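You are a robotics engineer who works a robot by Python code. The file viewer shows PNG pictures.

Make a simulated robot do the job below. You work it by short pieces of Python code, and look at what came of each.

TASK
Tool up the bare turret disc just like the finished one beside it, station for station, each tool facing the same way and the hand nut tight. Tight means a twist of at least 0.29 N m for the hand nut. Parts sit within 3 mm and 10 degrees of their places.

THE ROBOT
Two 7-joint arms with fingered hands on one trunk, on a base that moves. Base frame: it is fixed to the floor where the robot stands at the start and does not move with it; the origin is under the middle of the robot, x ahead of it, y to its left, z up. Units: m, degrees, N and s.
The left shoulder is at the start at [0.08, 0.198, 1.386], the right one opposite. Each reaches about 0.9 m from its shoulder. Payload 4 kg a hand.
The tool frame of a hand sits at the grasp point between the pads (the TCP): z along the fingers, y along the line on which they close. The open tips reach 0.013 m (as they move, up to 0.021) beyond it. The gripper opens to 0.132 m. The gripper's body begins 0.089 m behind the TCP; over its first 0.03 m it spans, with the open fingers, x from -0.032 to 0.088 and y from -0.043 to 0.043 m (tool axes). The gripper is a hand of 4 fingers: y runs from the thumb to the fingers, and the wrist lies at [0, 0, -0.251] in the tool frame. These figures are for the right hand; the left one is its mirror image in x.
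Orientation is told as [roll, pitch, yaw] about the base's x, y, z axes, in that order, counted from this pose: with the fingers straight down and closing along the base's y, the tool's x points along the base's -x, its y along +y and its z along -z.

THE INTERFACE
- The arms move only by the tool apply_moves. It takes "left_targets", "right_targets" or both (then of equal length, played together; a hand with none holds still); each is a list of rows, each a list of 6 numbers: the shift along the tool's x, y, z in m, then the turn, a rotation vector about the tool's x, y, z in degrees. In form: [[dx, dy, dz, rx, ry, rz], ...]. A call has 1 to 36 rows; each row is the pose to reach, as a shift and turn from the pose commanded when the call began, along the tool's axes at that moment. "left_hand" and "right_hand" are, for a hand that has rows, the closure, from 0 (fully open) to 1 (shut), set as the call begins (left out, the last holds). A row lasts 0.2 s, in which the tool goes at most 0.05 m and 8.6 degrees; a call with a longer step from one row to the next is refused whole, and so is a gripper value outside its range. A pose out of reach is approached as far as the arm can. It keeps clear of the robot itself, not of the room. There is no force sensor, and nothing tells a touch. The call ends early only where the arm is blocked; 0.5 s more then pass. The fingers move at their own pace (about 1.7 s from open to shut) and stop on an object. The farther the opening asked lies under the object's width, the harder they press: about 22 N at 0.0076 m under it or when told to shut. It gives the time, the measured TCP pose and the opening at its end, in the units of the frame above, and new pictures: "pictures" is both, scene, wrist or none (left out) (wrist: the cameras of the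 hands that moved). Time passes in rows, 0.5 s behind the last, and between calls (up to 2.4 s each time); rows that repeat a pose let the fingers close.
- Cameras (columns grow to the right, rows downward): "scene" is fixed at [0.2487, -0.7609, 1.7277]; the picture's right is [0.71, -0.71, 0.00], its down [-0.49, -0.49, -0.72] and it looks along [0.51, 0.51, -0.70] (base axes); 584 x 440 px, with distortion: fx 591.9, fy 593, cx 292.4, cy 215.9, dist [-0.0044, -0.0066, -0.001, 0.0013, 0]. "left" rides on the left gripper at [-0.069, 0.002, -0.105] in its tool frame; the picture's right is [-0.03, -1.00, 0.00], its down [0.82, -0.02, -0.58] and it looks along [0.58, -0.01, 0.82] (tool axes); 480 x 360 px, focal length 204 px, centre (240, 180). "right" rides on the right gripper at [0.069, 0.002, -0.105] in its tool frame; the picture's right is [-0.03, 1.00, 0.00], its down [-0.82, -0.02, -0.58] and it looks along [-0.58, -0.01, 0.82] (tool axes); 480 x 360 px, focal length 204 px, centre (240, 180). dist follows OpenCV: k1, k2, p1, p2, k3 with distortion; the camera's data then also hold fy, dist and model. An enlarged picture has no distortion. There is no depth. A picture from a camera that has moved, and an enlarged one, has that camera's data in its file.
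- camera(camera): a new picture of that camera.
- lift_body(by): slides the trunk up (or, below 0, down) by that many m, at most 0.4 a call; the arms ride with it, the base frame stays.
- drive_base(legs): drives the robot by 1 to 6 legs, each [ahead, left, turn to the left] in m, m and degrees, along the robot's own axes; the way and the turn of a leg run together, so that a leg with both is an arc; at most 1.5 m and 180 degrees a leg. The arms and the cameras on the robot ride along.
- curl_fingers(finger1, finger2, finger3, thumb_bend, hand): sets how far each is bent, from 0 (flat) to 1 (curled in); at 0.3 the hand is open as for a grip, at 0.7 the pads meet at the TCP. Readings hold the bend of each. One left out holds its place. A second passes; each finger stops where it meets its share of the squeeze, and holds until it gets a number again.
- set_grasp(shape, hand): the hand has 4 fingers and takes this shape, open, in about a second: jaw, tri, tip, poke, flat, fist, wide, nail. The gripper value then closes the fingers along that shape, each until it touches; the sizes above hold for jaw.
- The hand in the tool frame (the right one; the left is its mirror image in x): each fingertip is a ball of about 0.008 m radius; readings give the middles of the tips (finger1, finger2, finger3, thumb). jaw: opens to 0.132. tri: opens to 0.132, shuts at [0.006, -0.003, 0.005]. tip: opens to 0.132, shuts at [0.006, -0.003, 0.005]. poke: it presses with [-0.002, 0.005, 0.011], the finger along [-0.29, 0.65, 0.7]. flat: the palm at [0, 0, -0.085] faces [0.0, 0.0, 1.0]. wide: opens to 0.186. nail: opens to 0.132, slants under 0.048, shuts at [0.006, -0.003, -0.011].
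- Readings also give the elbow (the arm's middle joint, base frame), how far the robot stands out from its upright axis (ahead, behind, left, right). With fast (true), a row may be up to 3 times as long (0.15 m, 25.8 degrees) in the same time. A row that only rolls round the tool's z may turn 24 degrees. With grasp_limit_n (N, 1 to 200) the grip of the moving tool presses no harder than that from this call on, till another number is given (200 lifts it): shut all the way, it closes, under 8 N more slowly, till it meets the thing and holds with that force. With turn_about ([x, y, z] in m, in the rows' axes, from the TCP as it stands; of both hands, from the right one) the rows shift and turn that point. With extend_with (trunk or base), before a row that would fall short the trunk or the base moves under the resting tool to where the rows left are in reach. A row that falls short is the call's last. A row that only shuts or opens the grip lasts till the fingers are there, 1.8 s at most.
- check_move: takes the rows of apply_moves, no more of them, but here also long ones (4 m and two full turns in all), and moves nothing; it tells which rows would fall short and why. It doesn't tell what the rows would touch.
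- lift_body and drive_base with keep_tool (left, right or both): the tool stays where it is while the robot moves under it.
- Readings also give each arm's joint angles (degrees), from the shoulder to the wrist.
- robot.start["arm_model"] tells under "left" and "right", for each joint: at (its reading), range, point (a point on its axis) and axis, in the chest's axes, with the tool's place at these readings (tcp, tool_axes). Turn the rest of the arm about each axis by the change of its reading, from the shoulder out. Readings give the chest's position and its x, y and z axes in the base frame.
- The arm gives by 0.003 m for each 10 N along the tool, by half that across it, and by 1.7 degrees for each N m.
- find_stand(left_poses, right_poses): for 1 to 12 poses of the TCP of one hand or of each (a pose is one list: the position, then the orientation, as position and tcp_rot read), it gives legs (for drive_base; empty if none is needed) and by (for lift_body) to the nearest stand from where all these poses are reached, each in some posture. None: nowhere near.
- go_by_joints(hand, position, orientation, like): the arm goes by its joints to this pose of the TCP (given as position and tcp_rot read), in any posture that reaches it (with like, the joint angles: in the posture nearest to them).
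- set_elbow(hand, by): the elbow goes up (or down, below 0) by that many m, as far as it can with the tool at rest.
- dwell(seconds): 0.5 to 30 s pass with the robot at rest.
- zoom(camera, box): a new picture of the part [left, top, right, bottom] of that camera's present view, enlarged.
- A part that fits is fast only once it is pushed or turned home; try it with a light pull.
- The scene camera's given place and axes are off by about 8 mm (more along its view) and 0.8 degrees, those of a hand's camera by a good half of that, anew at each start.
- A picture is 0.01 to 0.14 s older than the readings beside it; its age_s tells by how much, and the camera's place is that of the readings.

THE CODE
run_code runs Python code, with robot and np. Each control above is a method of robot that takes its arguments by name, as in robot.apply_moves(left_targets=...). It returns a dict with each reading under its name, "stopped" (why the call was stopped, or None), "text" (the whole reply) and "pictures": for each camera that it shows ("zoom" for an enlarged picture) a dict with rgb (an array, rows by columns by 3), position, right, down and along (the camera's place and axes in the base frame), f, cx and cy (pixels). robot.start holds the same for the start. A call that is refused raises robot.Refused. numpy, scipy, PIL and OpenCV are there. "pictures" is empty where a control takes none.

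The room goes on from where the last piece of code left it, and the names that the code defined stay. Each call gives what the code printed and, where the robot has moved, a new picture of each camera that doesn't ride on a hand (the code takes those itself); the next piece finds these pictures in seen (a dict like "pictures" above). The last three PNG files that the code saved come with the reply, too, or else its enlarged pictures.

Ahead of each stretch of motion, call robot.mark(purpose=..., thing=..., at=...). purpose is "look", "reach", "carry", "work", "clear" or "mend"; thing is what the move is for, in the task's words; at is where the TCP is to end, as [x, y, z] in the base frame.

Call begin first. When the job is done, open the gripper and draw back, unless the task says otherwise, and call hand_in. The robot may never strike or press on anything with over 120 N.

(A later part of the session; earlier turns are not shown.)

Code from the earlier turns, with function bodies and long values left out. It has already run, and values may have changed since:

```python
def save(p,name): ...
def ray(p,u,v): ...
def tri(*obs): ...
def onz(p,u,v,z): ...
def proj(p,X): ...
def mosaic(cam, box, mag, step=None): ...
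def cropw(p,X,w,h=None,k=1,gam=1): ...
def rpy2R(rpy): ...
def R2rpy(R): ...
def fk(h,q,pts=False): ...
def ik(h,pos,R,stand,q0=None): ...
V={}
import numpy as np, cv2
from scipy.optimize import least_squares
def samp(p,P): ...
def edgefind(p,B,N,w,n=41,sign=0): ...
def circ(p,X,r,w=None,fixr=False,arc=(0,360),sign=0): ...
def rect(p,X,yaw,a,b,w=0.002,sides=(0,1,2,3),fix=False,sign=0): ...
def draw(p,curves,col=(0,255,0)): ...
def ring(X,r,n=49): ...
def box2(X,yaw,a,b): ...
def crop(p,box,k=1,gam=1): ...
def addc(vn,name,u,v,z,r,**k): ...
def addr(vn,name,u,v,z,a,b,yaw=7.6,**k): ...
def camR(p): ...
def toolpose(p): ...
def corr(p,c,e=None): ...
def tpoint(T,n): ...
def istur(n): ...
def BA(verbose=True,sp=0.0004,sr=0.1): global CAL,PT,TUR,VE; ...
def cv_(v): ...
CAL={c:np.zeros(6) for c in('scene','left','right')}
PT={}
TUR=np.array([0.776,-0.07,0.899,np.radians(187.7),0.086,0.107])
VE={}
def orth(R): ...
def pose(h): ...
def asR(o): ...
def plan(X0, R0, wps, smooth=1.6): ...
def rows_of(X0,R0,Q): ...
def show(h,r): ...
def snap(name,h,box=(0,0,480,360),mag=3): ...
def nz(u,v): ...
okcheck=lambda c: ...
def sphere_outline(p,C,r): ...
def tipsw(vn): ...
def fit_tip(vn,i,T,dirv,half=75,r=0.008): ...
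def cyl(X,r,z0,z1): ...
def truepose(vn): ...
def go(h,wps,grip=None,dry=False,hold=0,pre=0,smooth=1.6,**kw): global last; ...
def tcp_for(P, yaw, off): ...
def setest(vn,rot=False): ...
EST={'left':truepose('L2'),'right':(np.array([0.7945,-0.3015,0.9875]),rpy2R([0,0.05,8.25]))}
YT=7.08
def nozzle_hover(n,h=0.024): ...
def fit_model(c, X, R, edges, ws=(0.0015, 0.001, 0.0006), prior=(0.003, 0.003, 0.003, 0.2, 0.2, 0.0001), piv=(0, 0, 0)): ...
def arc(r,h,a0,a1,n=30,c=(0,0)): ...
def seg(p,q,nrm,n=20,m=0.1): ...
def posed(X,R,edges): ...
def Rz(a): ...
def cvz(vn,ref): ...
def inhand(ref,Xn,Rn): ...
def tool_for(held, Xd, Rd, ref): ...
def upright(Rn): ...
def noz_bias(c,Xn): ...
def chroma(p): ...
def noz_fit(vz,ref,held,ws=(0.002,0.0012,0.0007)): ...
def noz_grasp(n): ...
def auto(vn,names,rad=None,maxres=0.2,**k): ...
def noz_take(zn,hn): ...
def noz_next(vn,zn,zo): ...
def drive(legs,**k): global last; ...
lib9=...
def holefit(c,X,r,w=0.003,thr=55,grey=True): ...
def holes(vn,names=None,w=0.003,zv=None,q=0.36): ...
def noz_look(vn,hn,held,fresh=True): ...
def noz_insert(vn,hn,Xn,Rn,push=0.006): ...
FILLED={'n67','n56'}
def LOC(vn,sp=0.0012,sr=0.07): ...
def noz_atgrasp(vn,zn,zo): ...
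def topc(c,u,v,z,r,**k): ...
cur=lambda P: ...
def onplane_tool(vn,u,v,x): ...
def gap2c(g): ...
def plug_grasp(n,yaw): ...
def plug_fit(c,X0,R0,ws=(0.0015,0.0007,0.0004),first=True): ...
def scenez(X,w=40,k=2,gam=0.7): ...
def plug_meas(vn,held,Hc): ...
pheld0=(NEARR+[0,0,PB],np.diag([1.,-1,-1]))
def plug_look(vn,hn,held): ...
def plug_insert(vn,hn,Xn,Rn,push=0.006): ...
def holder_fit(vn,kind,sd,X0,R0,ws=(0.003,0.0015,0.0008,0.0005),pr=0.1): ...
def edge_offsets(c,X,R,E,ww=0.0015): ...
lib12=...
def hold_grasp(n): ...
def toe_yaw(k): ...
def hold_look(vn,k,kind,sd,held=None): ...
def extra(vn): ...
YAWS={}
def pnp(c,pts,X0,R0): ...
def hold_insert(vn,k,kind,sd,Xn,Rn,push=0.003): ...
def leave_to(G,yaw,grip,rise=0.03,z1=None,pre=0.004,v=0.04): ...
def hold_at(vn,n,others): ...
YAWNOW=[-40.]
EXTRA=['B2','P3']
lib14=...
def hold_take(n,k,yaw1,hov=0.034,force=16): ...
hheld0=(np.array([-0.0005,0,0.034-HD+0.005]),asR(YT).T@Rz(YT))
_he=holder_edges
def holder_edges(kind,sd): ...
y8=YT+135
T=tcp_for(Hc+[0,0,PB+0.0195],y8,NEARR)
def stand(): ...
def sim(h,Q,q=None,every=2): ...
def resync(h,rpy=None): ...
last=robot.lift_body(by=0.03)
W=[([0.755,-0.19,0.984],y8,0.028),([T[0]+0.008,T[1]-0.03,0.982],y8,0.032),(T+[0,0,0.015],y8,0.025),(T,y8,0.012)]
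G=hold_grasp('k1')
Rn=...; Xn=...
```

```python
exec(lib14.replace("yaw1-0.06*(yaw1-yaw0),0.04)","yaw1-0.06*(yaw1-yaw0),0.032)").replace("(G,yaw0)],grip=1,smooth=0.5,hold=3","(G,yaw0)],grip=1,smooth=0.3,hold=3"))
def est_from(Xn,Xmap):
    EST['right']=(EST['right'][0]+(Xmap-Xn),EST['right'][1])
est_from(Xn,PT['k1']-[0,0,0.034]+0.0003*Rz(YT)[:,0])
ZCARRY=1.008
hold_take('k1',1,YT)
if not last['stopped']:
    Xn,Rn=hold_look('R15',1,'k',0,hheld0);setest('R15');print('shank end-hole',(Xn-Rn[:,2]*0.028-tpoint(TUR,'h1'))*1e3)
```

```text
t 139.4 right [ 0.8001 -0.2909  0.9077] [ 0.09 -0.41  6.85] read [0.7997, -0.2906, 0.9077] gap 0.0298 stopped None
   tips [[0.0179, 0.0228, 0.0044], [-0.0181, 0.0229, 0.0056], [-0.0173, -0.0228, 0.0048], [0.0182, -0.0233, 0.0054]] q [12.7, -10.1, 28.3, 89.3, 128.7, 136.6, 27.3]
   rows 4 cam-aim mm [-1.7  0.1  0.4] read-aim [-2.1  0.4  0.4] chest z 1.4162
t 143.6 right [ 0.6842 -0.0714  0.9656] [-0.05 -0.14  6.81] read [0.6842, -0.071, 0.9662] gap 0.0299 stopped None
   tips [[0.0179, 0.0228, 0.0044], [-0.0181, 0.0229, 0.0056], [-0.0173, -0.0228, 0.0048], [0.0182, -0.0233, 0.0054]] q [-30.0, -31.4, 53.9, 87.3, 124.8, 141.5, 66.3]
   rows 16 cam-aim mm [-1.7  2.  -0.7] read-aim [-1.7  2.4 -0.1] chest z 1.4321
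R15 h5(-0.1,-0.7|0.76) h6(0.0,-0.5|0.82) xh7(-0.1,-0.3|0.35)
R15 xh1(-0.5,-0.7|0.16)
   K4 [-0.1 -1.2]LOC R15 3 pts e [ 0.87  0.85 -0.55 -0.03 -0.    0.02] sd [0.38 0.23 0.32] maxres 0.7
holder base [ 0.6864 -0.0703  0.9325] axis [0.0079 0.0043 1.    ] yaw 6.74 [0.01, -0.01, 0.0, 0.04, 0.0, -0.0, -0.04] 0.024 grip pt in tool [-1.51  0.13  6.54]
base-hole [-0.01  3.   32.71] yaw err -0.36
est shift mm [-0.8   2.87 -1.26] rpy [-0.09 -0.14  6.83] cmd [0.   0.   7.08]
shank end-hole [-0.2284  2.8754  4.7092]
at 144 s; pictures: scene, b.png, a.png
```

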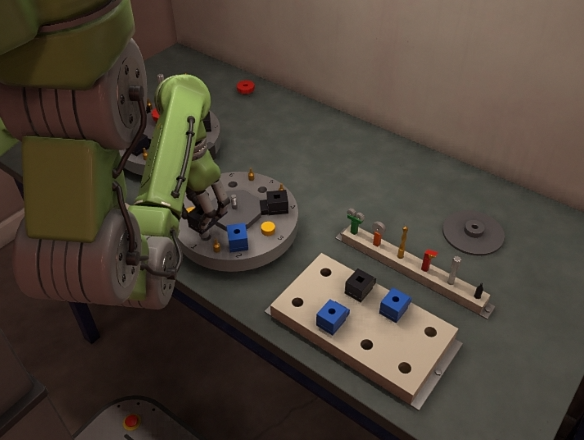

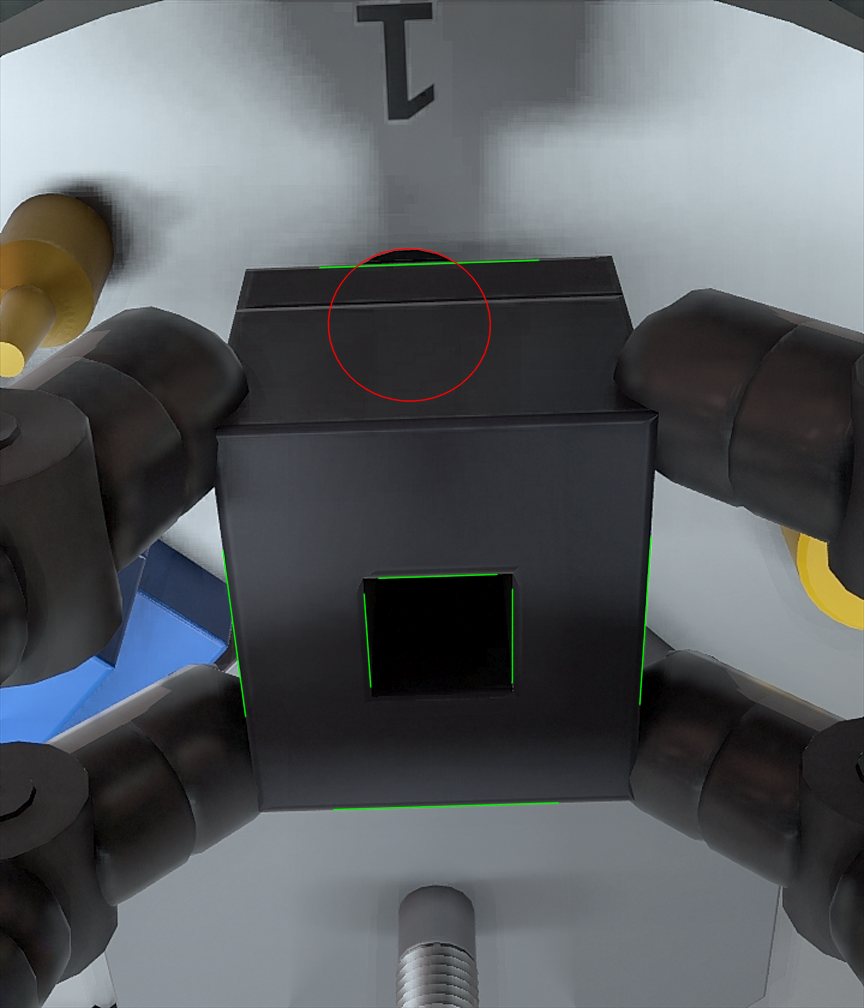

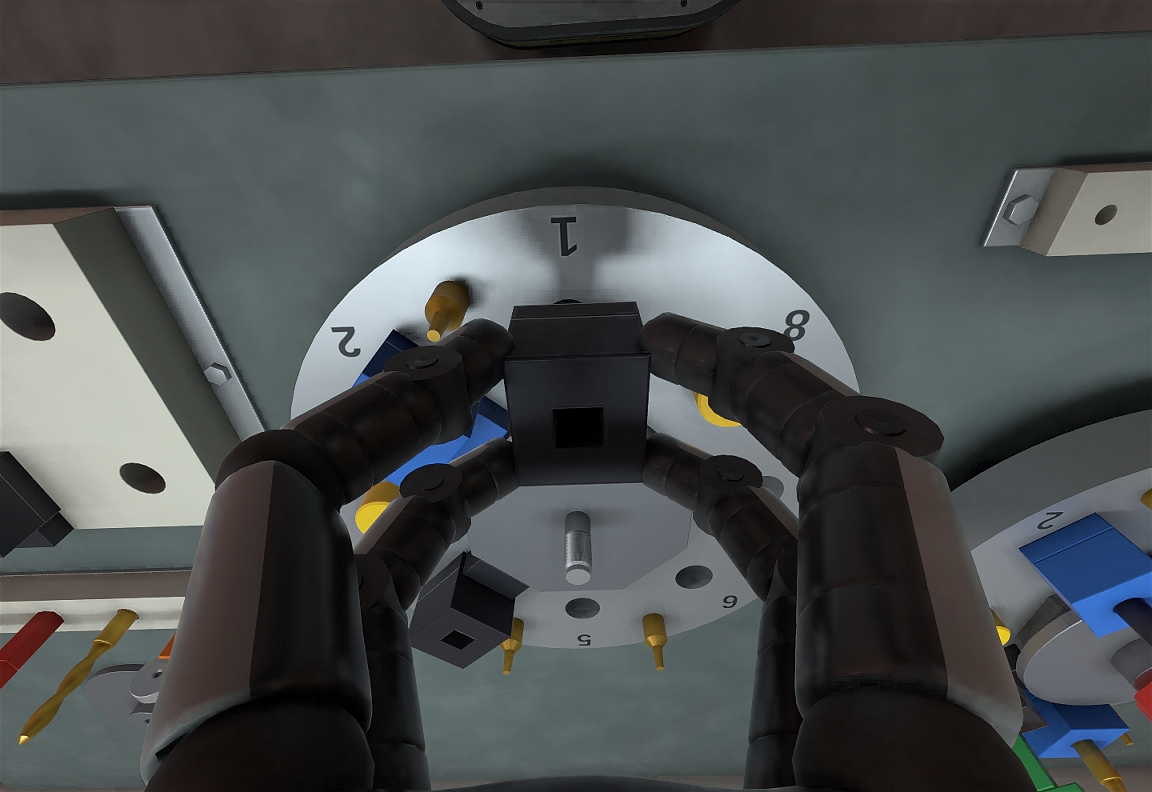

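```python
exec(lib9.split('def noz_look')[0].replace('ok=fr>q and cond>0.45','ok=fr>q and cond>(0.45 if zv is None else 0.1)').replace("SIG[vn,n]=1/cond","SIG[vn,n]=min(1/cond,1.5 if zv else 9)").replace('ok.sum()<20','ok.sum()<14'))
exec(lib12.split('def hold_look')[1].split('def extra')[0].join(['def hold_look','']).replace("q=0.3)","q=0.12)").replace("Xn,Rn,d=holder_fit(vn,kind,sd,X+R@held[0],R@held[1])","Xn,Rn,d=holder_fit(vn,kind,sd,X+R@held[0],R@held[1],ws=(0.002,0.001,0.0006))"))
def hold_insert(vn,k,kind,sd,Xn,Rn,push=0.003):
    hn='h%d'%k;hl=inhand(vn,Xn,Rn);Hc=tpoint(TUR,hn);Ru=Rz(toe_yaw(k))
    W=[(*tool_for(hl,Hc+[0,0,z],Ru,vn),v,2) for z,v in[(0.031,0.003),(0.026,0.003),(-push,0.007)]]
    go('right',W,smooth=0.6);FILLED.add(hn)
    r=hold_look(vn+'s',k,kind,sd,hl);print('lag',(truepose(vn+'s')[0]-EST['right'][0])*1e3)
    n=kind.upper()+str(k);PT[n]=r[0]+[0,0,0];PT[n][2]=TUR[2]+0.034;YAWS[n]=toe_yaw(k);EXTRA.append(n)
    return r
holes('R15',['h1'],zv='R15z',q=0.12);LOC('R15');setest('R15')
Xn,Rn,d=holder_fit('R15','k',0,Xn,Rn,ws=(0.001,0.0006));print('shank end-hole',(Xn-Rn[:,2]*0.028-tpoint(TUR,'h1'))*1e3)
Xn,Rn=hold_insert('R15',1,'k',0,Xn,Rn)
```

```text
R15 
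LOC R15 4 pts e [ 0.7   0.79 -0.47 -0.03 -0.01  0.03] sd [0.21 0.15 0.29] maxres 1.1
est shift mm [-0.17 -0.07  0.08] rpy [-0.09 -0.15  6.84] cmd [0.   0.   7.08]
holder base [ 0.6862 -0.0704  0.9326] axis [0.0078 0.0043 1.    ] yaw 6.75 [0.01, -0.01, 0.0, 0.04, 0.0, -0.0, -0.04] 0.023 grip pt in tool [-1.51  0.13  6.54]
shank end-hole [-0.3889  2.8121  4.7898]
t 145.7 right [ 0.6838 -0.0747  0.9339] [ 0.22 -0.43  7.3 ] read [0.6855, -0.0753, 0.9337] gap 0.0298 stopped None
   tips [[0.0179, 0.0228, 0.0044], [-0.0181, 0.0229, 0.0056], [-0.0173, -0.0228, 0.0048], [0.0182, -0.0233, 0.0054]] q [-29.3, -29.3, 46.4, 88.7, 130.9, 133.1, 71.1]
   rows 8 cam-aim mm [-1.  -1.1  4.6] read-aim [ 0.7 -1.6  4.4] chest z 1.4321
R15s h5(0.7,-0.4|0.65) h6(0.6,0.1|0.88)
   B2 [ 0.4 -1.3]LOC R15s 3 pts e [ 0.93  0.71 -1.15  0.01 -0.03 -0.04] sd [0.26 0.16 0.25] maxres 0.5
holder base [ 0.6863 -0.0734  0.9001] axis [ 0.0007 -0.0057  1.    ] yaw 7.28 [0.0, 0.0, 0.01, -0.01, -0.01, 0.02, -0.01] 0.018 grip pt in tool [-1.6   0.24  6.64]
base-hole [-0.05 -0.06  0.37] yaw err 0.18
lag [-0.0917 -0.3496  3.463 ]
at 146 s; pictures: scene, b.png, a.png
```

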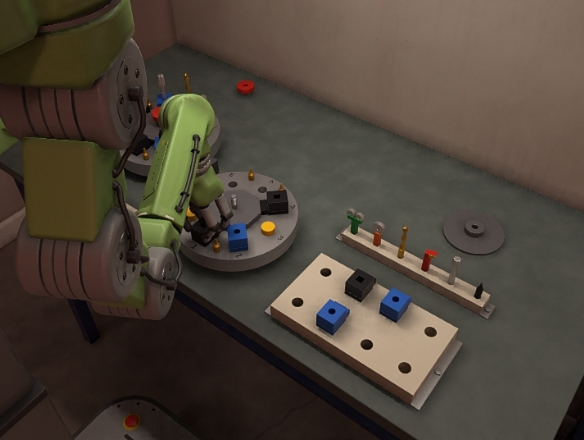

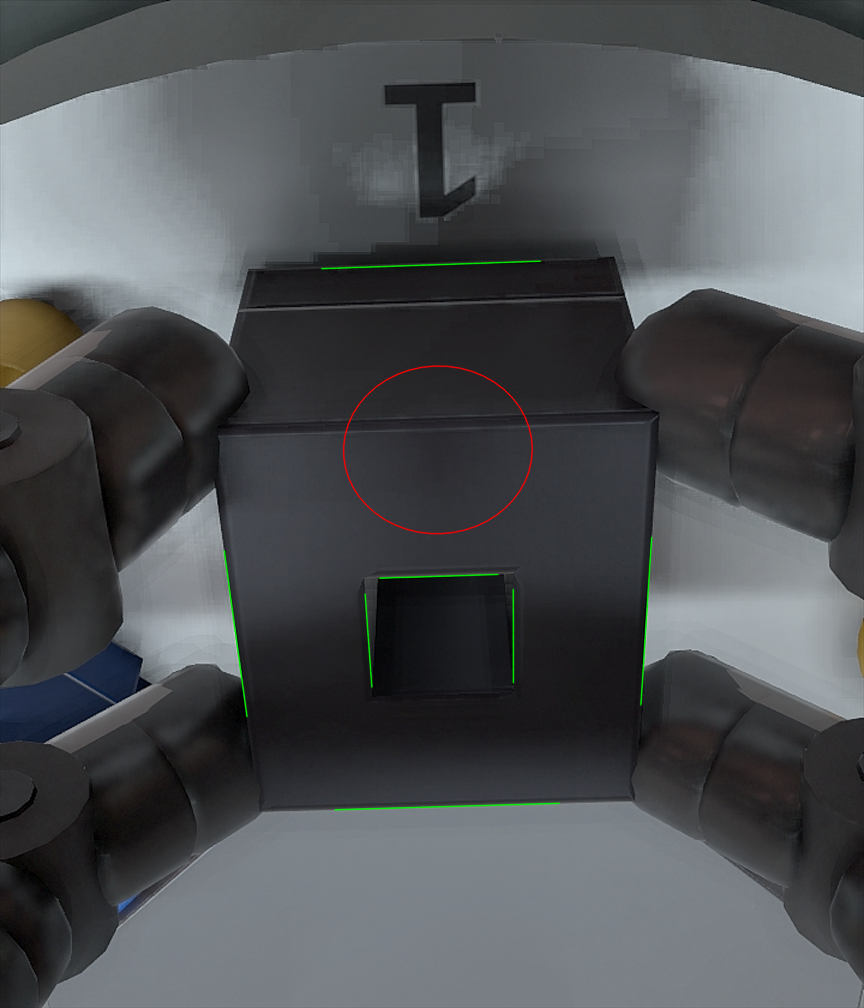

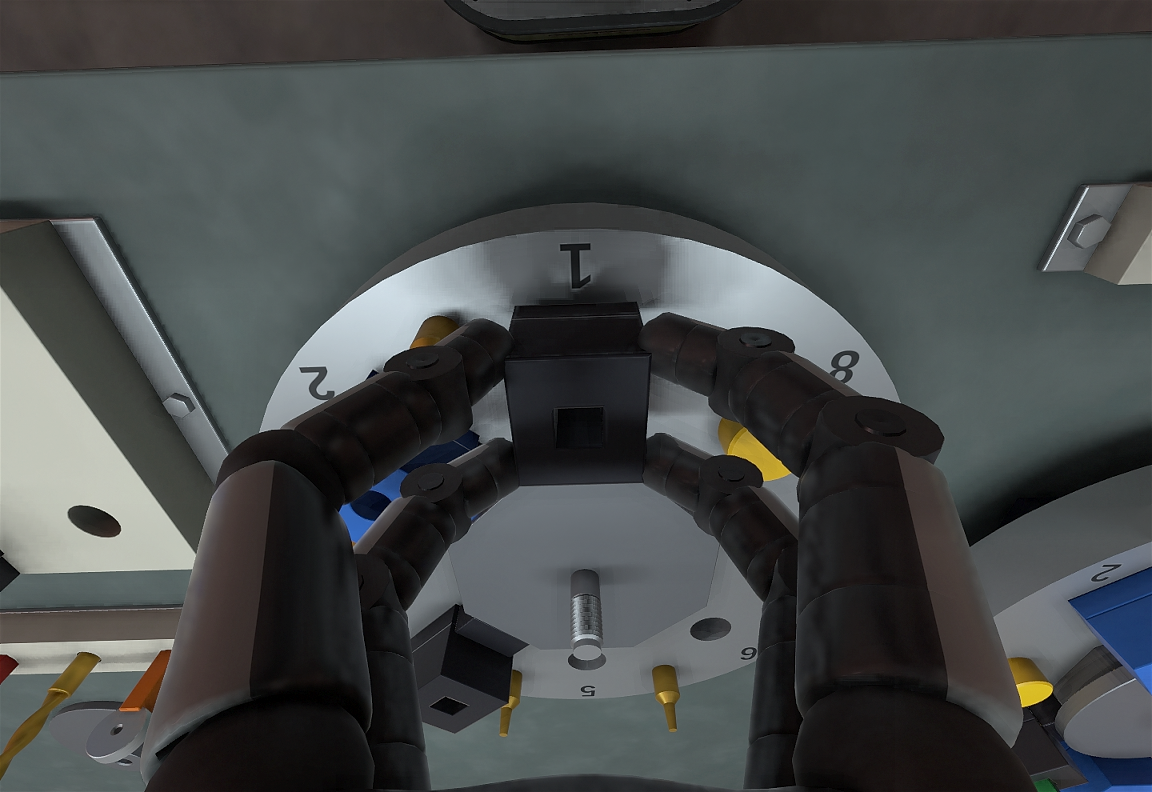

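```python
def leave_hover(G,yaw,grip,rise=0.025,z1=0.97,pre=0.004,v=0.032,hov=0.03):
    X0,R0_=EST['right'];e0=R2rpy(R0_);y0=YAWNOW[0];e0[2]=y0+((e0[2]-y0+180)%360-180)
    u=(G-X0)*[1,1,0];u/=np.linalg.norm(u)
    b=X0+0.03*u;b[2]=z1;c_=G-0.03*u;c_[2]=max(G[2]+hov+0.012,z1-0.015)
    go('right',[(X0+[0,0,pre],e0,0.002),(X0+[0,0,rise],[e0[0]*0.5,e0[1]*0.5,e0[2]],0.018),(b,y0+0.1*(yaw-y0),0.03),(c_,yaw-0.08*(yaw-y0),v),(G+[0,0,hov],yaw,0.025)],grip=grip,smooth=1.7)
    YAWNOW[0]=yaw
def next_holder(n,vn,others=[]):
    G=hold_grasp(n)
    robot.mark(purpose='reach',thing=('black' if n[0]=='k' else 'blue')+' tool holder',at=list(G))
    leave_hover(G,YT,gap2c(0.0405))
    if last['stopped']: return None,None
    snap(vn+'h','right',(120,60,360,240),2);auto(vn+'h',[n],w=0.004,sign=1);LOC(vn+'h');setest(vn+'h')
    go('right',[(G+[0,0,0.02],YT,0.008),(G,YT,0.012)],grip=gap2c(0.048),smooth=1)
    return hold_at(vn,n,others)
Xn,Rn=next_holder('k2','R16')
```

```text
t 150.9 right [ 0.8114 -0.3658  0.9392] [ 0.03 -0.14  6.83] read [0.8108, -0.3662, 0.9392] gap 0.0387 stopped None
   tips [[0.0182, 0.0285, 0.006], [-0.018, 0.0283, 0.0046], [-0.0182, -0.0275, 0.0049], [0.0187, -0.0273, 0.0064]] q [23.9, -16.5, 51.3, 68.9, 133.0, 130.1, 20.4]
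   rows 16 cam-aim mm [ 0.5 -0.3  1.8] read-aim [-0.1 -0.7  1.8] chest z 1.4338
R16h k2 shift mm [0.65 0.25] r 6.21 res 0.06 
LOC R16h 1 pts e [-0.49 -0.23 -0.27 -0.    0.    0.  ] sd [0.58 0.13 1.07] maxres 0.0
est shift mm [ 0.02 -0.55  1.49] rpy [ 0.03 -0.14  6.83] cmd [0.   0.   7.08]
t 152.2 right [ 0.8104 -0.366   0.9088] [ 0.08 -0.26  6.99] read [0.8099, -0.3655, 0.909] gap 0.0465 stopped None
   tips [[0.018, 0.032, 0.0059], [-0.0181, 0.0319, 0.0057], [-0.018, -0.032, 0.005], [0.0178, -0.0319, 0.0057]] q [23.9, -14.8, 45.9, 68.5, 137.1, 123.6, 24.4]
   rows 5 cam-aim mm [-0.5 -0.5  1.4] read-aim [-1.  -0.   1.6] chest z 1.4338
R16 k2 shift mm [ 1.04 -0.22] r 6.27 res 0.046 
R16 
LOC R16 1 pts e [-0.7   0.25 -0.46 -0.    0.    0.  ] sd [0.72 0.13 1.02] maxres 0.1
est shift mm [-1.21 -0.27  0.94] rpy [ 0.08 -0.26  6.99] cmd [0.   0.   7.08]
holder base [ 0.812  -0.3654  0.8747] axis [-0.0012 -0.0003  1.    ] yaw 7.07 [-0.02, 0.02, 0.02, -0.01, 0.0, 0.01, 0.01] 0.021 grip pt in tool [-2.25  0.07  7.63]
vs map [ 0.5843  0.036  -0.1839]
at 152 s; pictures: scene, b.png
```

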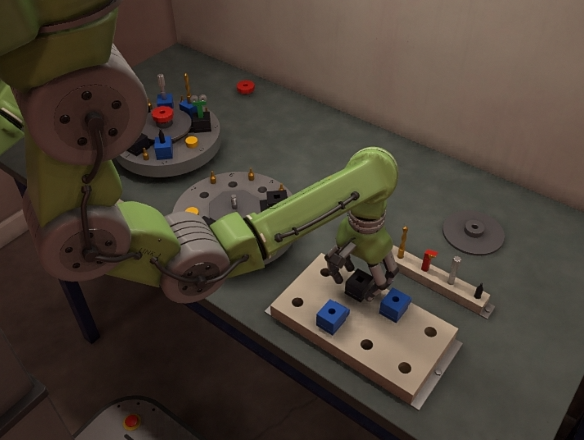

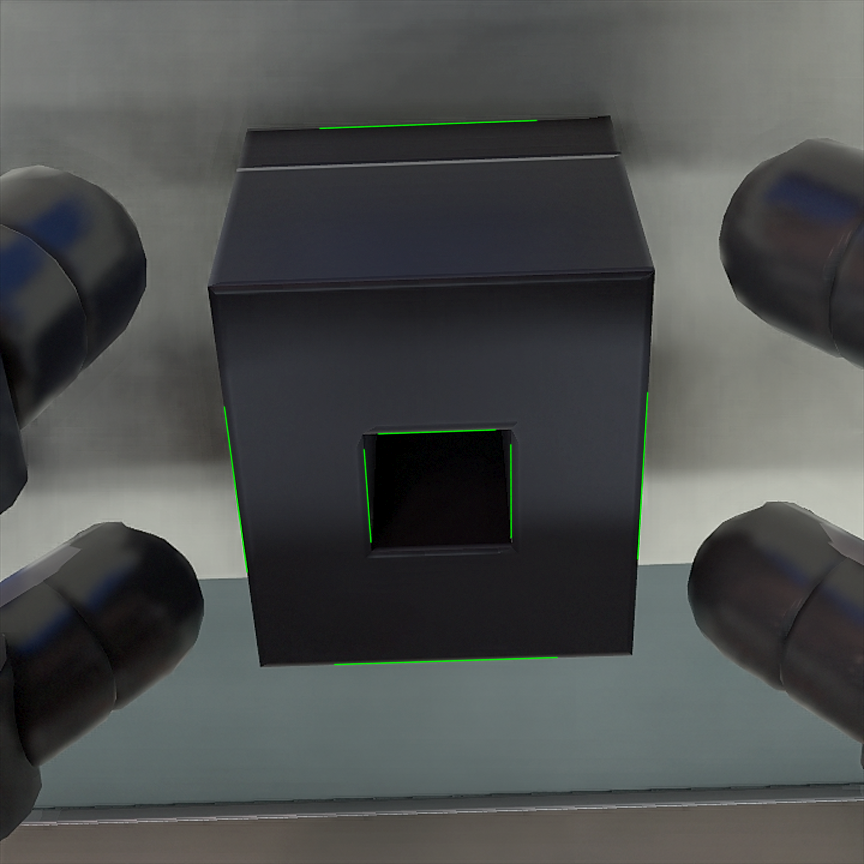

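```python
lib14b=lib14.replace("yaw1-0.06*(yaw1-yaw0),0.04)","yaw1-0.06*(yaw1-yaw0),0.034)").replace("(G,yaw0)],grip=1,smooth=0.5,hold=3,grasp_limit_n=force","(G,yaw0)],grip=1,smooth=0.3,hold=3,grasp_limit_n=7").replace("(T,yaw1,0.012)],smooth=1.8)","(T,yaw1,0.012)],smooth=1.8,pre=1,grip=1,grasp_limit_n=force)").replace("assert np.abs(t[:,1]).min()>0.019 and np.abs(t[:,1]).max()<0.03","assert np.abs(t[:,1]).min()>0.019 and np.abs(t[:,1]).max()<0.0275")
exec(lib14b)
est_from(Xn,PT['k2']-[0,0,0.034]+0.0001*Rz(YT)[:,0])
ZCARRY=1.018
hold_take('k2',7,YT-90)
if not last['stopped']:
    Xn,Rn=hold_look('R17',7,'k',0,hheld0);setest('R17');print('shank end-hole',(Xn-Rn[:,2]*0.028-tpoint(TUR,'h7'))*1e3)
```

```text
t 153.5 right [ 0.8102 -0.366   0.907 ] [ 0.03 -0.09  6.91] read [0.8103, -0.3653, 0.9068] gap 0.0316 stopped None
   tips [[0.0178, 0.0241, 0.0054], [-0.0179, 0.024, 0.0058], [-0.0183, -0.0238, 0.0057], [0.0168, -0.0245, 0.0048]] q [23.8, -14.4, 45.5, 68.2, 137.4, 123.0, 24.9]
   rows 4 cam-aim mm [-0.7 -0.5 -0.4] read-aim [-0.6  0.2 -0.6] chest z 1.4338
t 159.0 right [0.7644 0.0246 0.9645] [  0.34  -0.24 -82.97] read [0.7638, 0.0241, 0.9635] gap 0.0308 stopped None
   tips [[0.0181, 0.0227, 0.0044], [-0.0172, 0.0229, 0.0053], [-0.0178, -0.0229, 0.0051], [0.0183, -0.0238, 0.0044]] q [-33.6, 2.2, 32.3, 75.5, 124.6, 141.5, 159.6]
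   rows 22 cam-aim mm [ 1.6 -0.9 -1.8] read-aim [ 0.9 -1.4 -2.8] chest z 1.433
R17 xh5(0.5,-1.2|0.35)
R17 
LOC R17 0 pts e [0. 0. 0. 0. 0. 0.] sd [1.2 1.2 1.2] maxres None
holder base [0.7651 0.0243 0.9329] axis [-0.004 -0.005  1.   ] yaw -83.1 [-0.01, -0.01, 0.01, -0.0, -0.01, 0.03, 0.03] 0.023 grip pt in tool [-0.44  0.46  5.55]
base-hole [ 2.17 -0.63 33.17] yaw err -0.2
est shift mm [ 1.58 -0.86 -1.79] rpy [  0.34  -0.24 -82.97] cmd [  0.     0.   -82.92]
shank end-hole [ 2.2842 -0.4933  5.166 ]
at 159 s; pictures: scene, b.png, a.png
```

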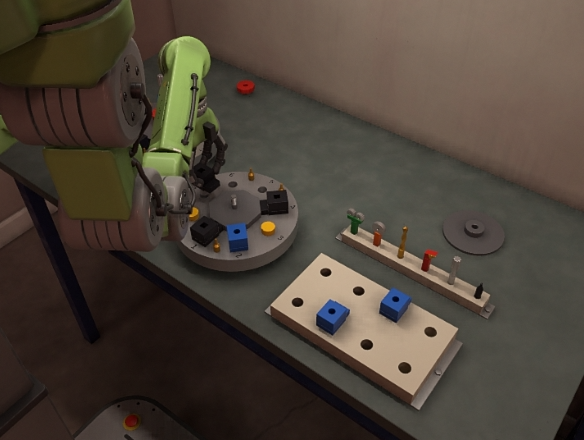

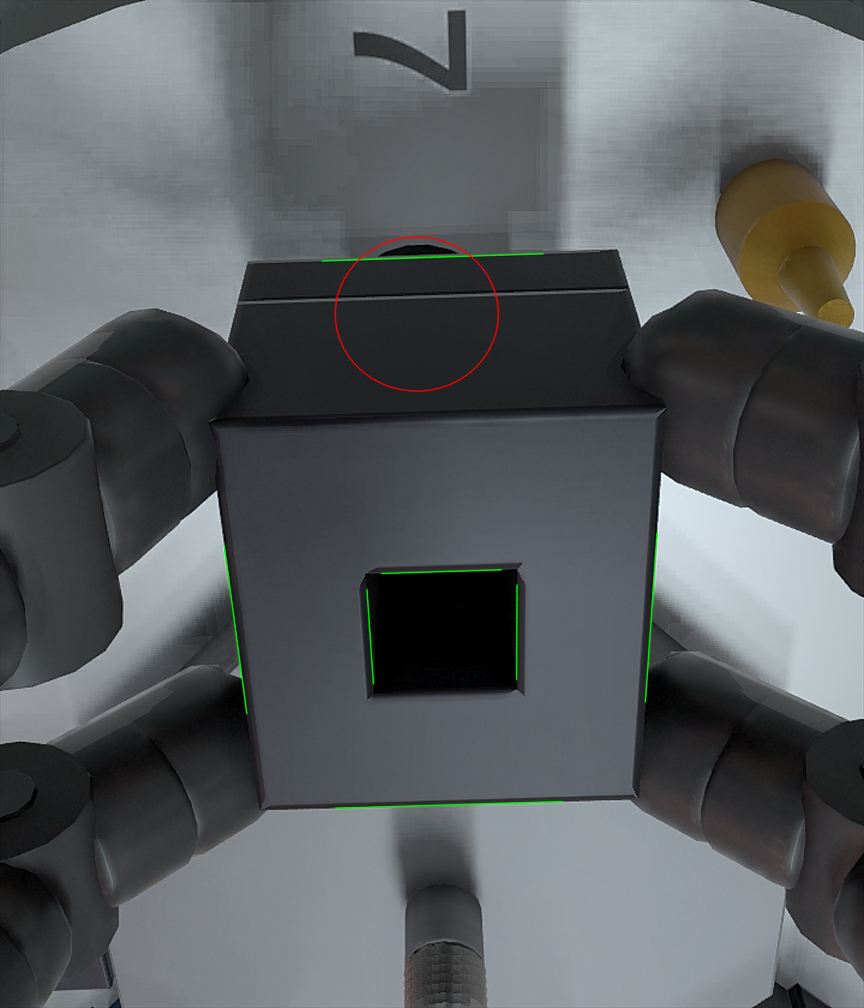

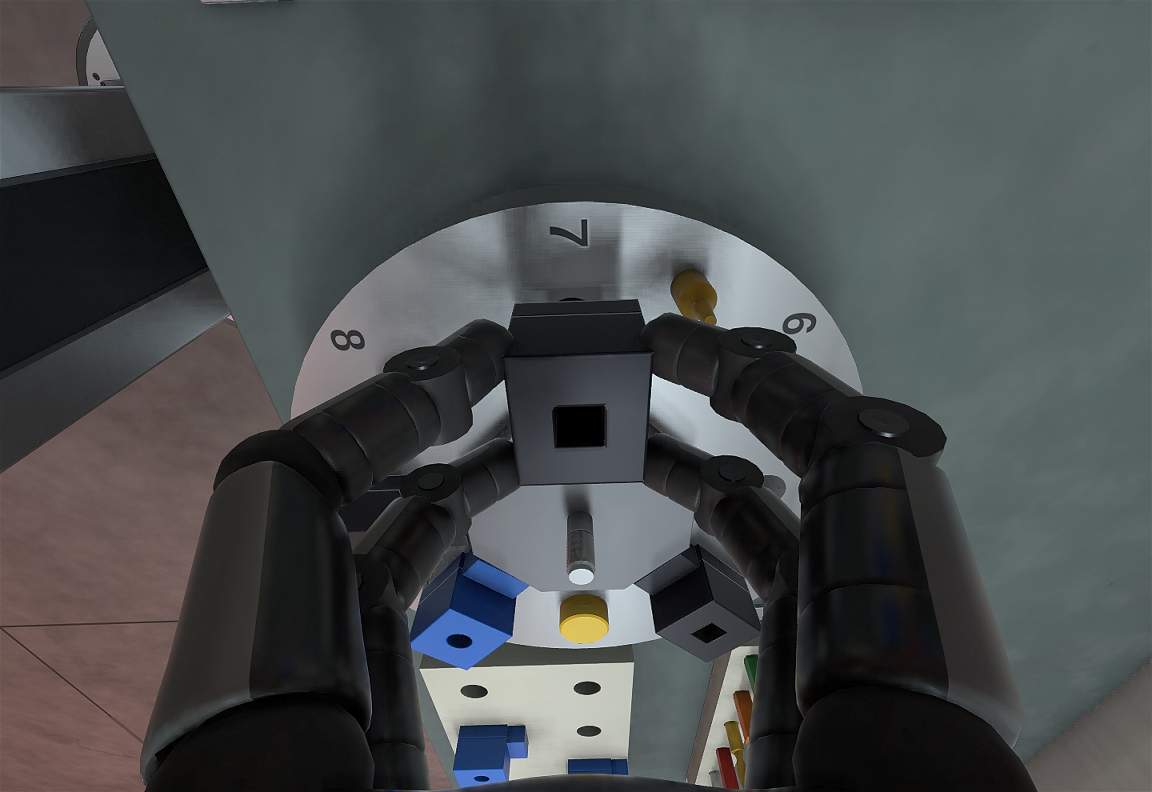

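```python
T0=np.degrees(TUR[3])
prof={}
for vn in('R5','R13','R11','R15','L1','L5','R8'):
    c=cv_(vn);a=np.arange(0,360,0.5);N=np.stack([np.cos(np.radians(a+T0)),np.sin(np.radians(a+T0)),0*a],1);B=TUR[:3]+0.13*N
    uv=proj(c,B);Hh,Ww=c['rgb'].shape[:2];ok=(uv.min(1)>8)&(uv[:,0]<Ww-8)&(uv[:,1]<Hh-8)&((B-c['position'])@c['along']>0.03)
    t,g=edgefind(c,B,N,0.0012,sign=-1);ok&=(g>0.15)&(np.abs(t)<0.0008)
    prof[vn]=(a[ok],t[ok]*1e3)
    best=max(((abs(np.sum((t[ok]-t[ok].mean())*np.exp(1j*n*np.radians(a[ok]))))/ok.sum()*1e3,n) for n in range(20,100)))
    n=best[1];ph=np.degrees(np.angle(np.sum((t[ok]-t[ok].mean())*np.exp(1j*n*np.radians(a[ok])))))/n
    print(vn,ok.sum(),'mean',np.median(t[ok]*1e3).round(2),'n',n,round(best[0],3),round(ph,2))
for vn in('R11','R15','R8','L1','L5'):
    c=cv_(vn);print(vn,circ(c,[TUR[0],TUR[1],0.9448],0.005,w=0.001))
```

```text
R5 236 mean 0.12 n 65 0.028 -2.06
R13 236 mean 0.02 n 64 0.024 2.65
R11 464 mean 0.12 n 64 0.021 2.5
R15 409 mean -0.04 n 64 0.046 -2.75
L1 586 mean 0.1 n 64 0.025 2.71
L5 365 mean 0.05 n 64 0.036 2.6
R8 265 mean 0.12 n 64 0.035 -2.76
R11 (array([ 0.7729, -0.0618,  0.9448]), np.float64(0.005033819961129285), np.float64(4.767012943174216e-05))
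R15 (array([ 0.7751, -0.0623,  0.9448]), np.float64(0.005040840208854157), np.float64(6.859101002798304e-05))
R8 (array([ 0.7746, -0.0623,  0.9448]), np.float64(0.005027318775128245), np.float64(4.23327579442415e-05))
L1 (array([ 0.7729, -0.0631,  0.9448]), np.float64(0.005070826910964644), np.float64(5.7676051375062693e-05))
L5 (array([ 0.7735, -0.0638,  0.9448]), np.float64(0.005021303381843405), np.float64(4.6408556580240196e-05))
at 159 s; pictures: none, as the robot has not moved
```

```python
lib15=r'''
ZSTUD=0.9457
def LOC2(vn,stud=True,more=(),w0=0.004,sp=0.0012,sr=0.07,verbose=True):
    p=V[vn];e=np.zeros(6);Hh,Ww=p['rgb'].shape[:2]
    C=[('rim',TUR[:3],0.13008,-1,360)]+[(n,tpoint(TUR,n),0.01012,1,60) for n in ['h%d'%i for i in range(1,9)] if n not in FILLED]
    if stud: C.append(('stud',np.array([TUR[0],TUR[1],ZSTUD]),0.005,0,40))
    C+=list(more)
    for ww in (w0,w0/2,0.001,0.0007):
        c=corr(p,CAL[p['cam']],e);PP=[];NN=[];UV=[];NM=[];WT=[]
        for n,X,r,sg,k in C:
            a=np.linspace(0,2*np.pi,k,endpoint=False);N=np.stack([np.cos(a),np.sin(a),0*a],1);B=X+r*N
            uv=proj(c,B);ok=(uv.min(1)>8)&(uv[:,0]<Ww-8)&(uv[:,1]<Hh-8)&((B-c['position'])@c['along']>0.03)
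            if ok.sum()<5: continue
            if n=='stud' and ww>0.0011: continue
            B,N=B[ok],N[ok];w_=min(ww,r*0.5);t,g=edgefind(c,B,N,w_,sign=sg)
            ok=np.abs(t)<0.93*w_
            if sg:
                Ib=samp(c,B+(t[:,None]+sg*0.0009)*N)**2;Id=samp(c,B+(t[:,None]-sg*0.0007)*N)**2
                ok&=(Ib.mean(1)>50)&(Ib.mean(1)>Id.mean(1)*1.12)
                if n=='rim' or n[0]=='h': ok&=(Ib[:,2]>0.8*Ib[:,0])&(Ib[:,2]<1.35*Ib[:,0])&(Id[:,2]>0.6*Id[:,0])
            Pm=B[ok]+t[ok,None]*N[ok];PP.append(B[ok]);NN.append(N[ok]);UV.append(proj(c,Pm));NM+=[n]*ok.sum();WT+=[0.5 if n=='rim' else 1]*ok.sum()
        PP,NN,UV,WT=np.vstack(PP),np.vstack(NN),np.vstack(UV),np.array(WT);NM=np.array(NM)
        dist=np.linalg.norm(PP-c['position'],axis=1)
        def res(e):
            cc=corr(p,CAL[p['cam']],e)
            d=cc['along']+np.outer((UV[:,0]-p['cx'])/p['f'],cc['right'])+np.outer((UV[:,1]-p['cy'])/p['f'],cc['down'])
            Q=cc['position']+d*((PP[:,2]-cc['position'][2])/d[:,2])[:,None];return ((Q-PP)*NN).sum(1)
        sig=max(ww*0.06,0.00012)*(dist/0.18)
        o=least_squares(lambda e:np.r_[WT*res(e)/sig*0.5,e/np.r_[[sp]*3,[np.radians(sr)]*3]],e,x_scale=0.001,loss='cauchy',f_scale=0.7);e=o.x
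    VE[vn]=e;r=res(e)
    if verbose: print('LOC2',vn,'e',(e*np.r_[[1e3]*3,[57.3]*3]).round(2),' '.join('%s:%d(%.2f)'%(n,(np.abs(r[NM==n])<0.0003).sum(),np.median(r[NM==n])*1e3) for n in dict.fromkeys(NM)))
def hold_look(vn,k,kind,sd,held=None,fresh=True):
    hn='h%d'%k;Hc=tpoint(TUR,hn)
    if fresh: snap(vn,'right',(0,0,480,330),3);snap(vn+'z','right',(180,90,300,230),6)
    LOC2(vn);X,R=truepose(vn)
    Xn,Rn,d=holder_fit(vn,kind,sd,X+R@held[0],R@held[1],ws=(0.002,0.001,0.0006))
    print('base-hole',((Xn-Hc)*1e3).round(2),'yaw err',round((np.degrees(np.arctan2(Rn[1,0],Rn[0,0]))-toe_yaw(k)+180)%360-180,2),'shank end-hole',(Xn-Rn[:,2]*0.028-Hc)*1e3)
    save(draw(d,[ring(Hc,0.0101)],(255,0,0)),'b.png');save(draw(crop(cv_(vn),[0,0,1440,990],0.8,0.8),[ring(TUR[:3],0.13,200),ring([TUR[0],TUR[1],ZSTUD],0.005)]),'a.png')
    return Xn,Rn
'''
exec(lib15)
F0=set(FILLED);keep=dict(VE)
for vn,fl in(('R5',set()),('R8',{'h3'}),('R11',{'h2','h3'}),('R15',{'h2','h3','h4','h8'})):
    FILLED=fl;print(vn,'before',(VE[vn]*np.r_[[1e3]*3,[57.3]*3]).round(2));LOC2(vn)
FILLED=F0;VE.update(keep)
Xn,Rn=hold_look('R17',7,'k',0,hheld0,fresh=False);setest('R17')
```

```text
R5 before [-0.18  0.93 -0.05  0.02  0.02  0.13]
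LOC2 R5 e [-0.09  0.95 -0.07  0.01  0.09  0.16] rim:110(-0.04) h2:60(0.06) h3:35(0.05) h4:60(0.04)
R8 before [-0.25  0.91 -0.12 -0.    0.01 -0.  ]
LOC2 R8 e [-0.23  0.91 -0.25  0.01 -0.01  0.01] rim:125(-0.01) h1:60(0.03) h2:25(0.04) h4:26(0.01) h5:10(0.08) h6:60(0.06) h7:60(0.08) h8:30(0.05) stud:40(-0.03)
R11 before [-1.13  0.76 -0.35  0.01 -0.02  0.04]
LOC2 R11 e [-1.19  0.86 -0.23  0.01 -0.11  0.07] rim:202(0.01) h1:56(-0.05) h4:14(0.05) h6:20(0.01) h7:54(-0.01) h8:55(-0.01) stud:40(-0.02)
R15 before [ 0.7   0.79 -0.47 -0.03 -0.01  0.03]
LOC2 R15 e [ 0.51  0.79 -0.44 -0.05 -0.04  0.01] rim:181(-0.01) h1:12(0.07) h5:50(-0.09) h6:55(-0.02) h7:21(0.03) stud:40(-0.01)
LOC2 R17 e [-0.41  0.99  0.1   0.08  0.07 -0.  ] rim:163(-0.00) h5:22(-0.03) h6:0(0.59) h7:8(0.04) stud:40(0.04)
holder base [0.7646 0.0254 0.933 ] axis [-0.0027 -0.0065  1.    ] yaw -83.11 [-0.01, -0.01, 0.01, -0.0, -0.01, 0.03, 0.03] 0.023 grip pt in tool [-0.44  0.46  5.55]
base-hole [ 1.73  0.41 33.26] yaw err -0.21 shank end-hole [1.8031 0.587  5.2628]
est shift mm [-0.41  0.99  0.1 ] rpy [  0.28  -0.15 -82.97] cmd [  0.     0.   -82.92]
at 159 s; pictures: b.png, a.png
```

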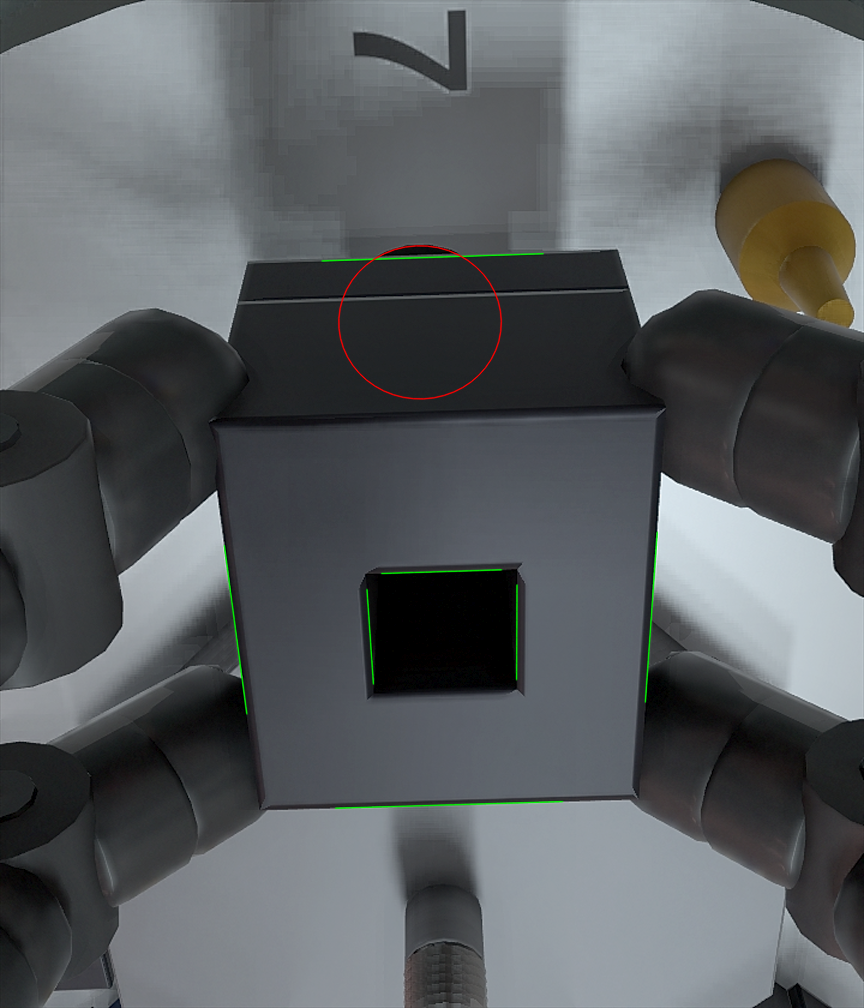

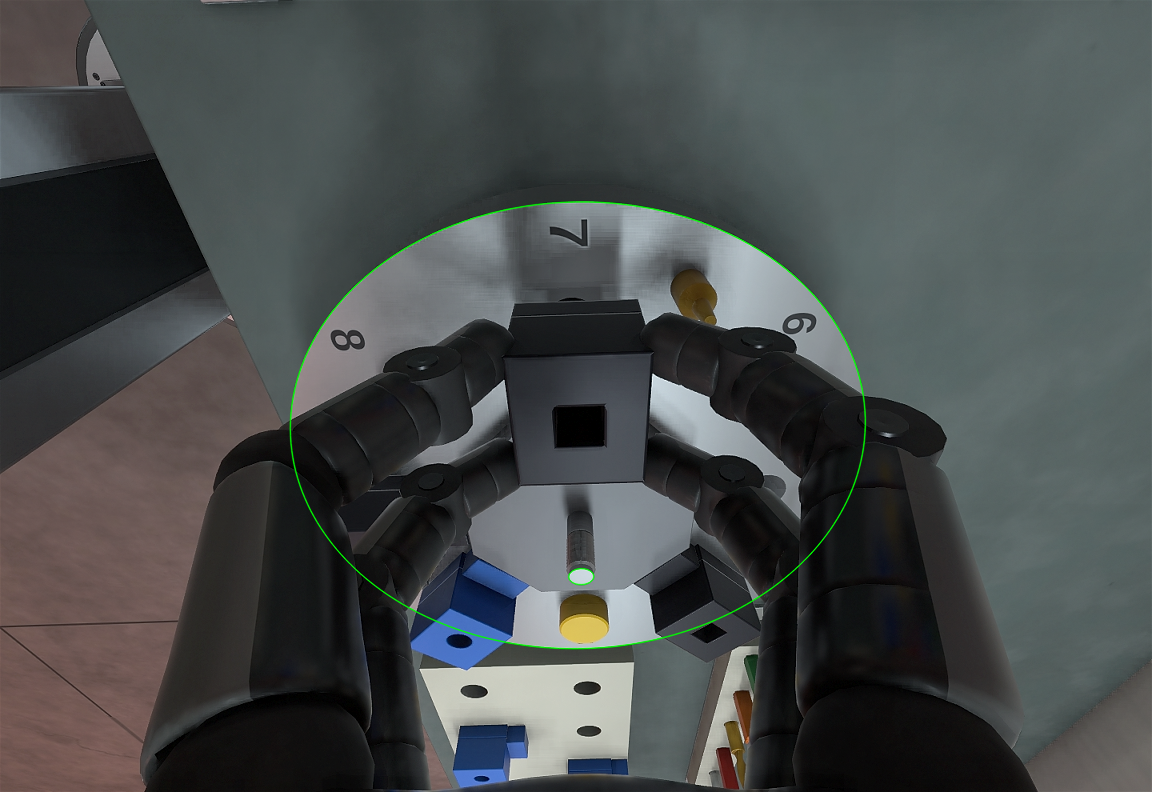

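```python
Xn,Rn=hold_insert('R17',7,'k',0,Xn,Rn)
```

```text
t 161.0 right [0.7625 0.0251 0.9319] [ -0.02  -0.49 -82.95] read [0.7624, 0.0248, 0.931] gap 0.0308 stopped None
   tips [[0.0181, 0.0227, 0.0044], [-0.0172, 0.0229, 0.0053], [-0.0178, -0.0229, 0.0051], [0.0183, -0.0238, 0.0044]] q [-33.7, 4.2, 26.0, 75.0, 130.4, 133.4, 165.5]
   rows 8 cam-aim mm [ 0.1 -0.3  3.6] read-aim [ 0.  -0.6  2.7] chest z 1.4332
LOC2 R17s e [-0.16  0.44 -0.81  0.04  0.03 -0.  ] rim:141(-0.02) h6:22(0.02) stud:37(0.06)
holder base [0.7627 0.025  0.8997] axis [ 0.0017 -0.0001  1.    ] yaw -83.22 [0.0, -0.02, 0.0, -0.0, 0.01, 0.05, 0.29] 0.023 grip pt in tool [-0.52  0.42  5.35]
base-hole [-0.18  0.05 -0.04] yaw err -0.32 shank end-hole [ -0.2282   0.0549 -28.0424]
lag [-0.0895  0.1229  2.7613]
at 161 s; pictures: scene, b.png, a.png
```

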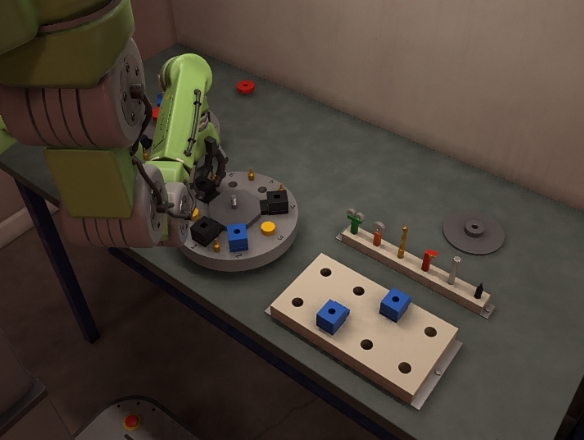

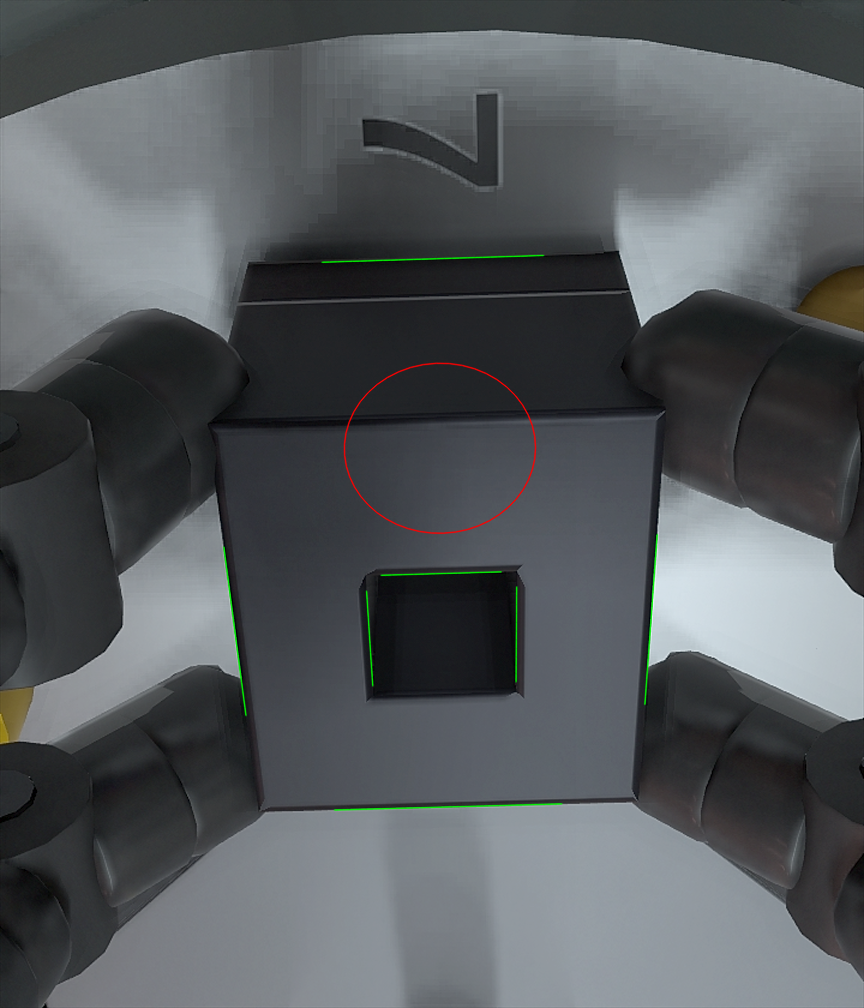

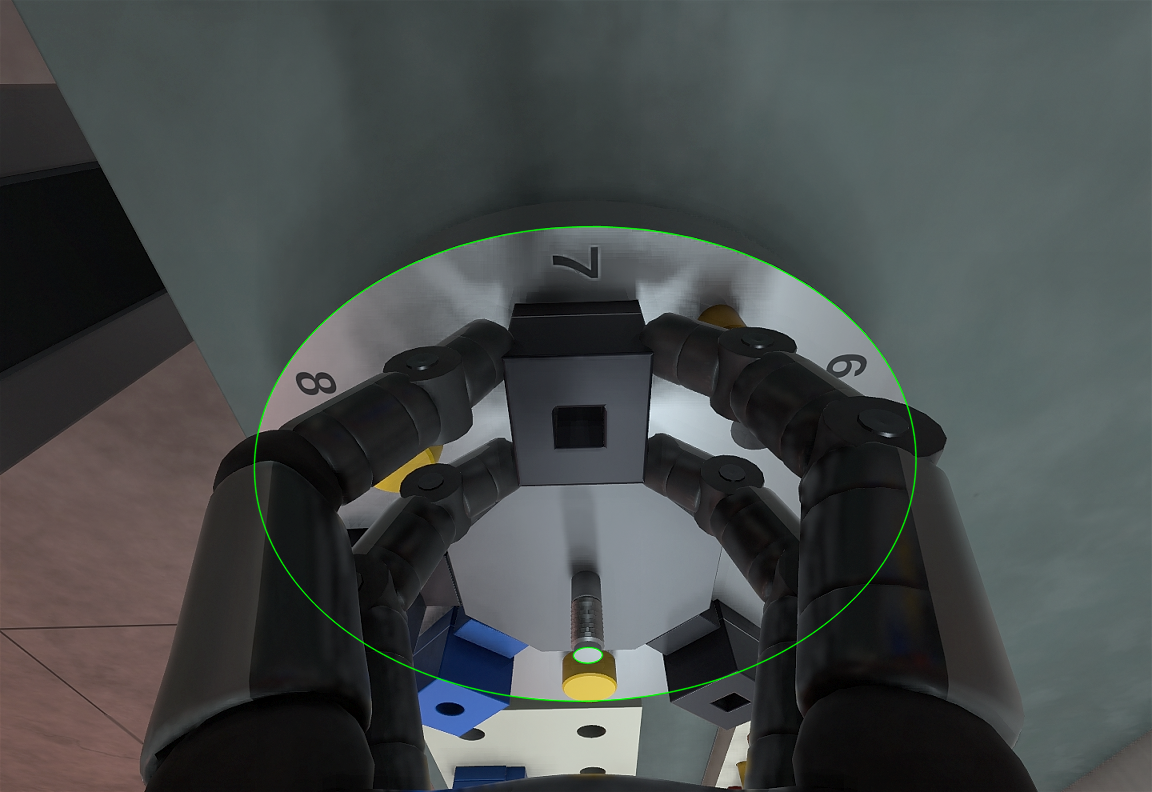

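```python
Xn,Rn=next_holder('b2','R18',['b3'])
if Xn is not None:
    c=cvz('R18z','R18');E0=_he('b',0)
    Xk,Rk,rs,e=fit_model(c,PT['b2']-[0,0,0.034],Rz(YT),E0[1:],ws=(0.001,0.0006),prior=(0.003,0.003,1e-6,1e-6,1e-6,0.1));print((Xk-PT['b2'])*1e3,rs)
    print(edge_offsets(c,Xk,Rk,E0,0.0009))
```

```text
t 166.8 right [ 0.7219 -0.3778  0.9385] [-0.15 -0.34  6.97] read [0.7206, -0.38, 0.9387] gap 0.0393 stopped None
   tips [[0.0174, 0.0283, 0.0046], [-0.0173, 0.0277, 0.005], [-0.018, -0.0278, 0.0047], [0.0177, -0.0287, 0.0065]] q [30.6, -37.2, 60.2, 79.9, 133.9, 128.5, 14.6]
   rows 19 cam-aim mm [ 0.3 -1.2  1.1] read-aim [-1.  -3.4  1.3] chest z 1.4328
R18h b2 shift mm [0.18 0.88] r 6.2 res 0.049 
LOC R18h 1 pts e [-0.12 -0.86 -0.12 -0.    0.   -0.  ] sd [0.58 0.13 1.06] maxres 0.1
est shift mm [ 0.16 -2.06  1.03] rpy [-0.15 -0.34  6.97] cmd [0.   0.   7.08]
t 168.1 right [ 0.7209 -0.376   0.9082] [-0.12 -0.18  6.97] read [0.7217, -0.375, 0.9071] gap 0.047 stopped None
   tips [[0.0173, 0.032, 0.0056], [-0.0176, 0.0316, 0.0045], [-0.0178, -0.0322, 0.0051], [0.0184, -0.0324, 0.0065]] q [29.9, -34.9, 54.5, 79.2, 137.8, 122.1, 19.2]
   rows 5 cam-aim mm [-0.7  0.6  0.9] read-aim [ 0.1  1.6 -0.3] chest z 1.4328
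R18 b2 shift mm [-0.37 -1.35] r 6.24 res 0.064 
R18 b3 shift mm [ 0.31 -1.73] r 6.25 res 0.087 
R18 
LOC R18 2 pts e [ 0.78  1.38 -0.62  0.01  0.01 -0.  ] sd [0.23 0.09 0.26] maxres 0.2
est shift mm [0.06 2.01 0.24] rpy [-0.11 -0.17  6.97] cmd [0.   0.   7.08]
holder base [ 0.7219 -0.3761  0.8761] axis [-0.011  -0.0148  0.9998] yaw 7.47 [0.04, -0.19, -0.05, 0.04, -0.05] 0.058 grip pt in tool [ 0.32 -1.81  5.5 ]
vs map [-0.2323  0.4871  1.2392]
[  0.1366   0.0101 -33.9999] [0.09, 0.08, -0.0, 0.0]
[0.62, 0.09, 0.08, -0.0, 0.01]
at 168 s; pictures: scene, b.png
```

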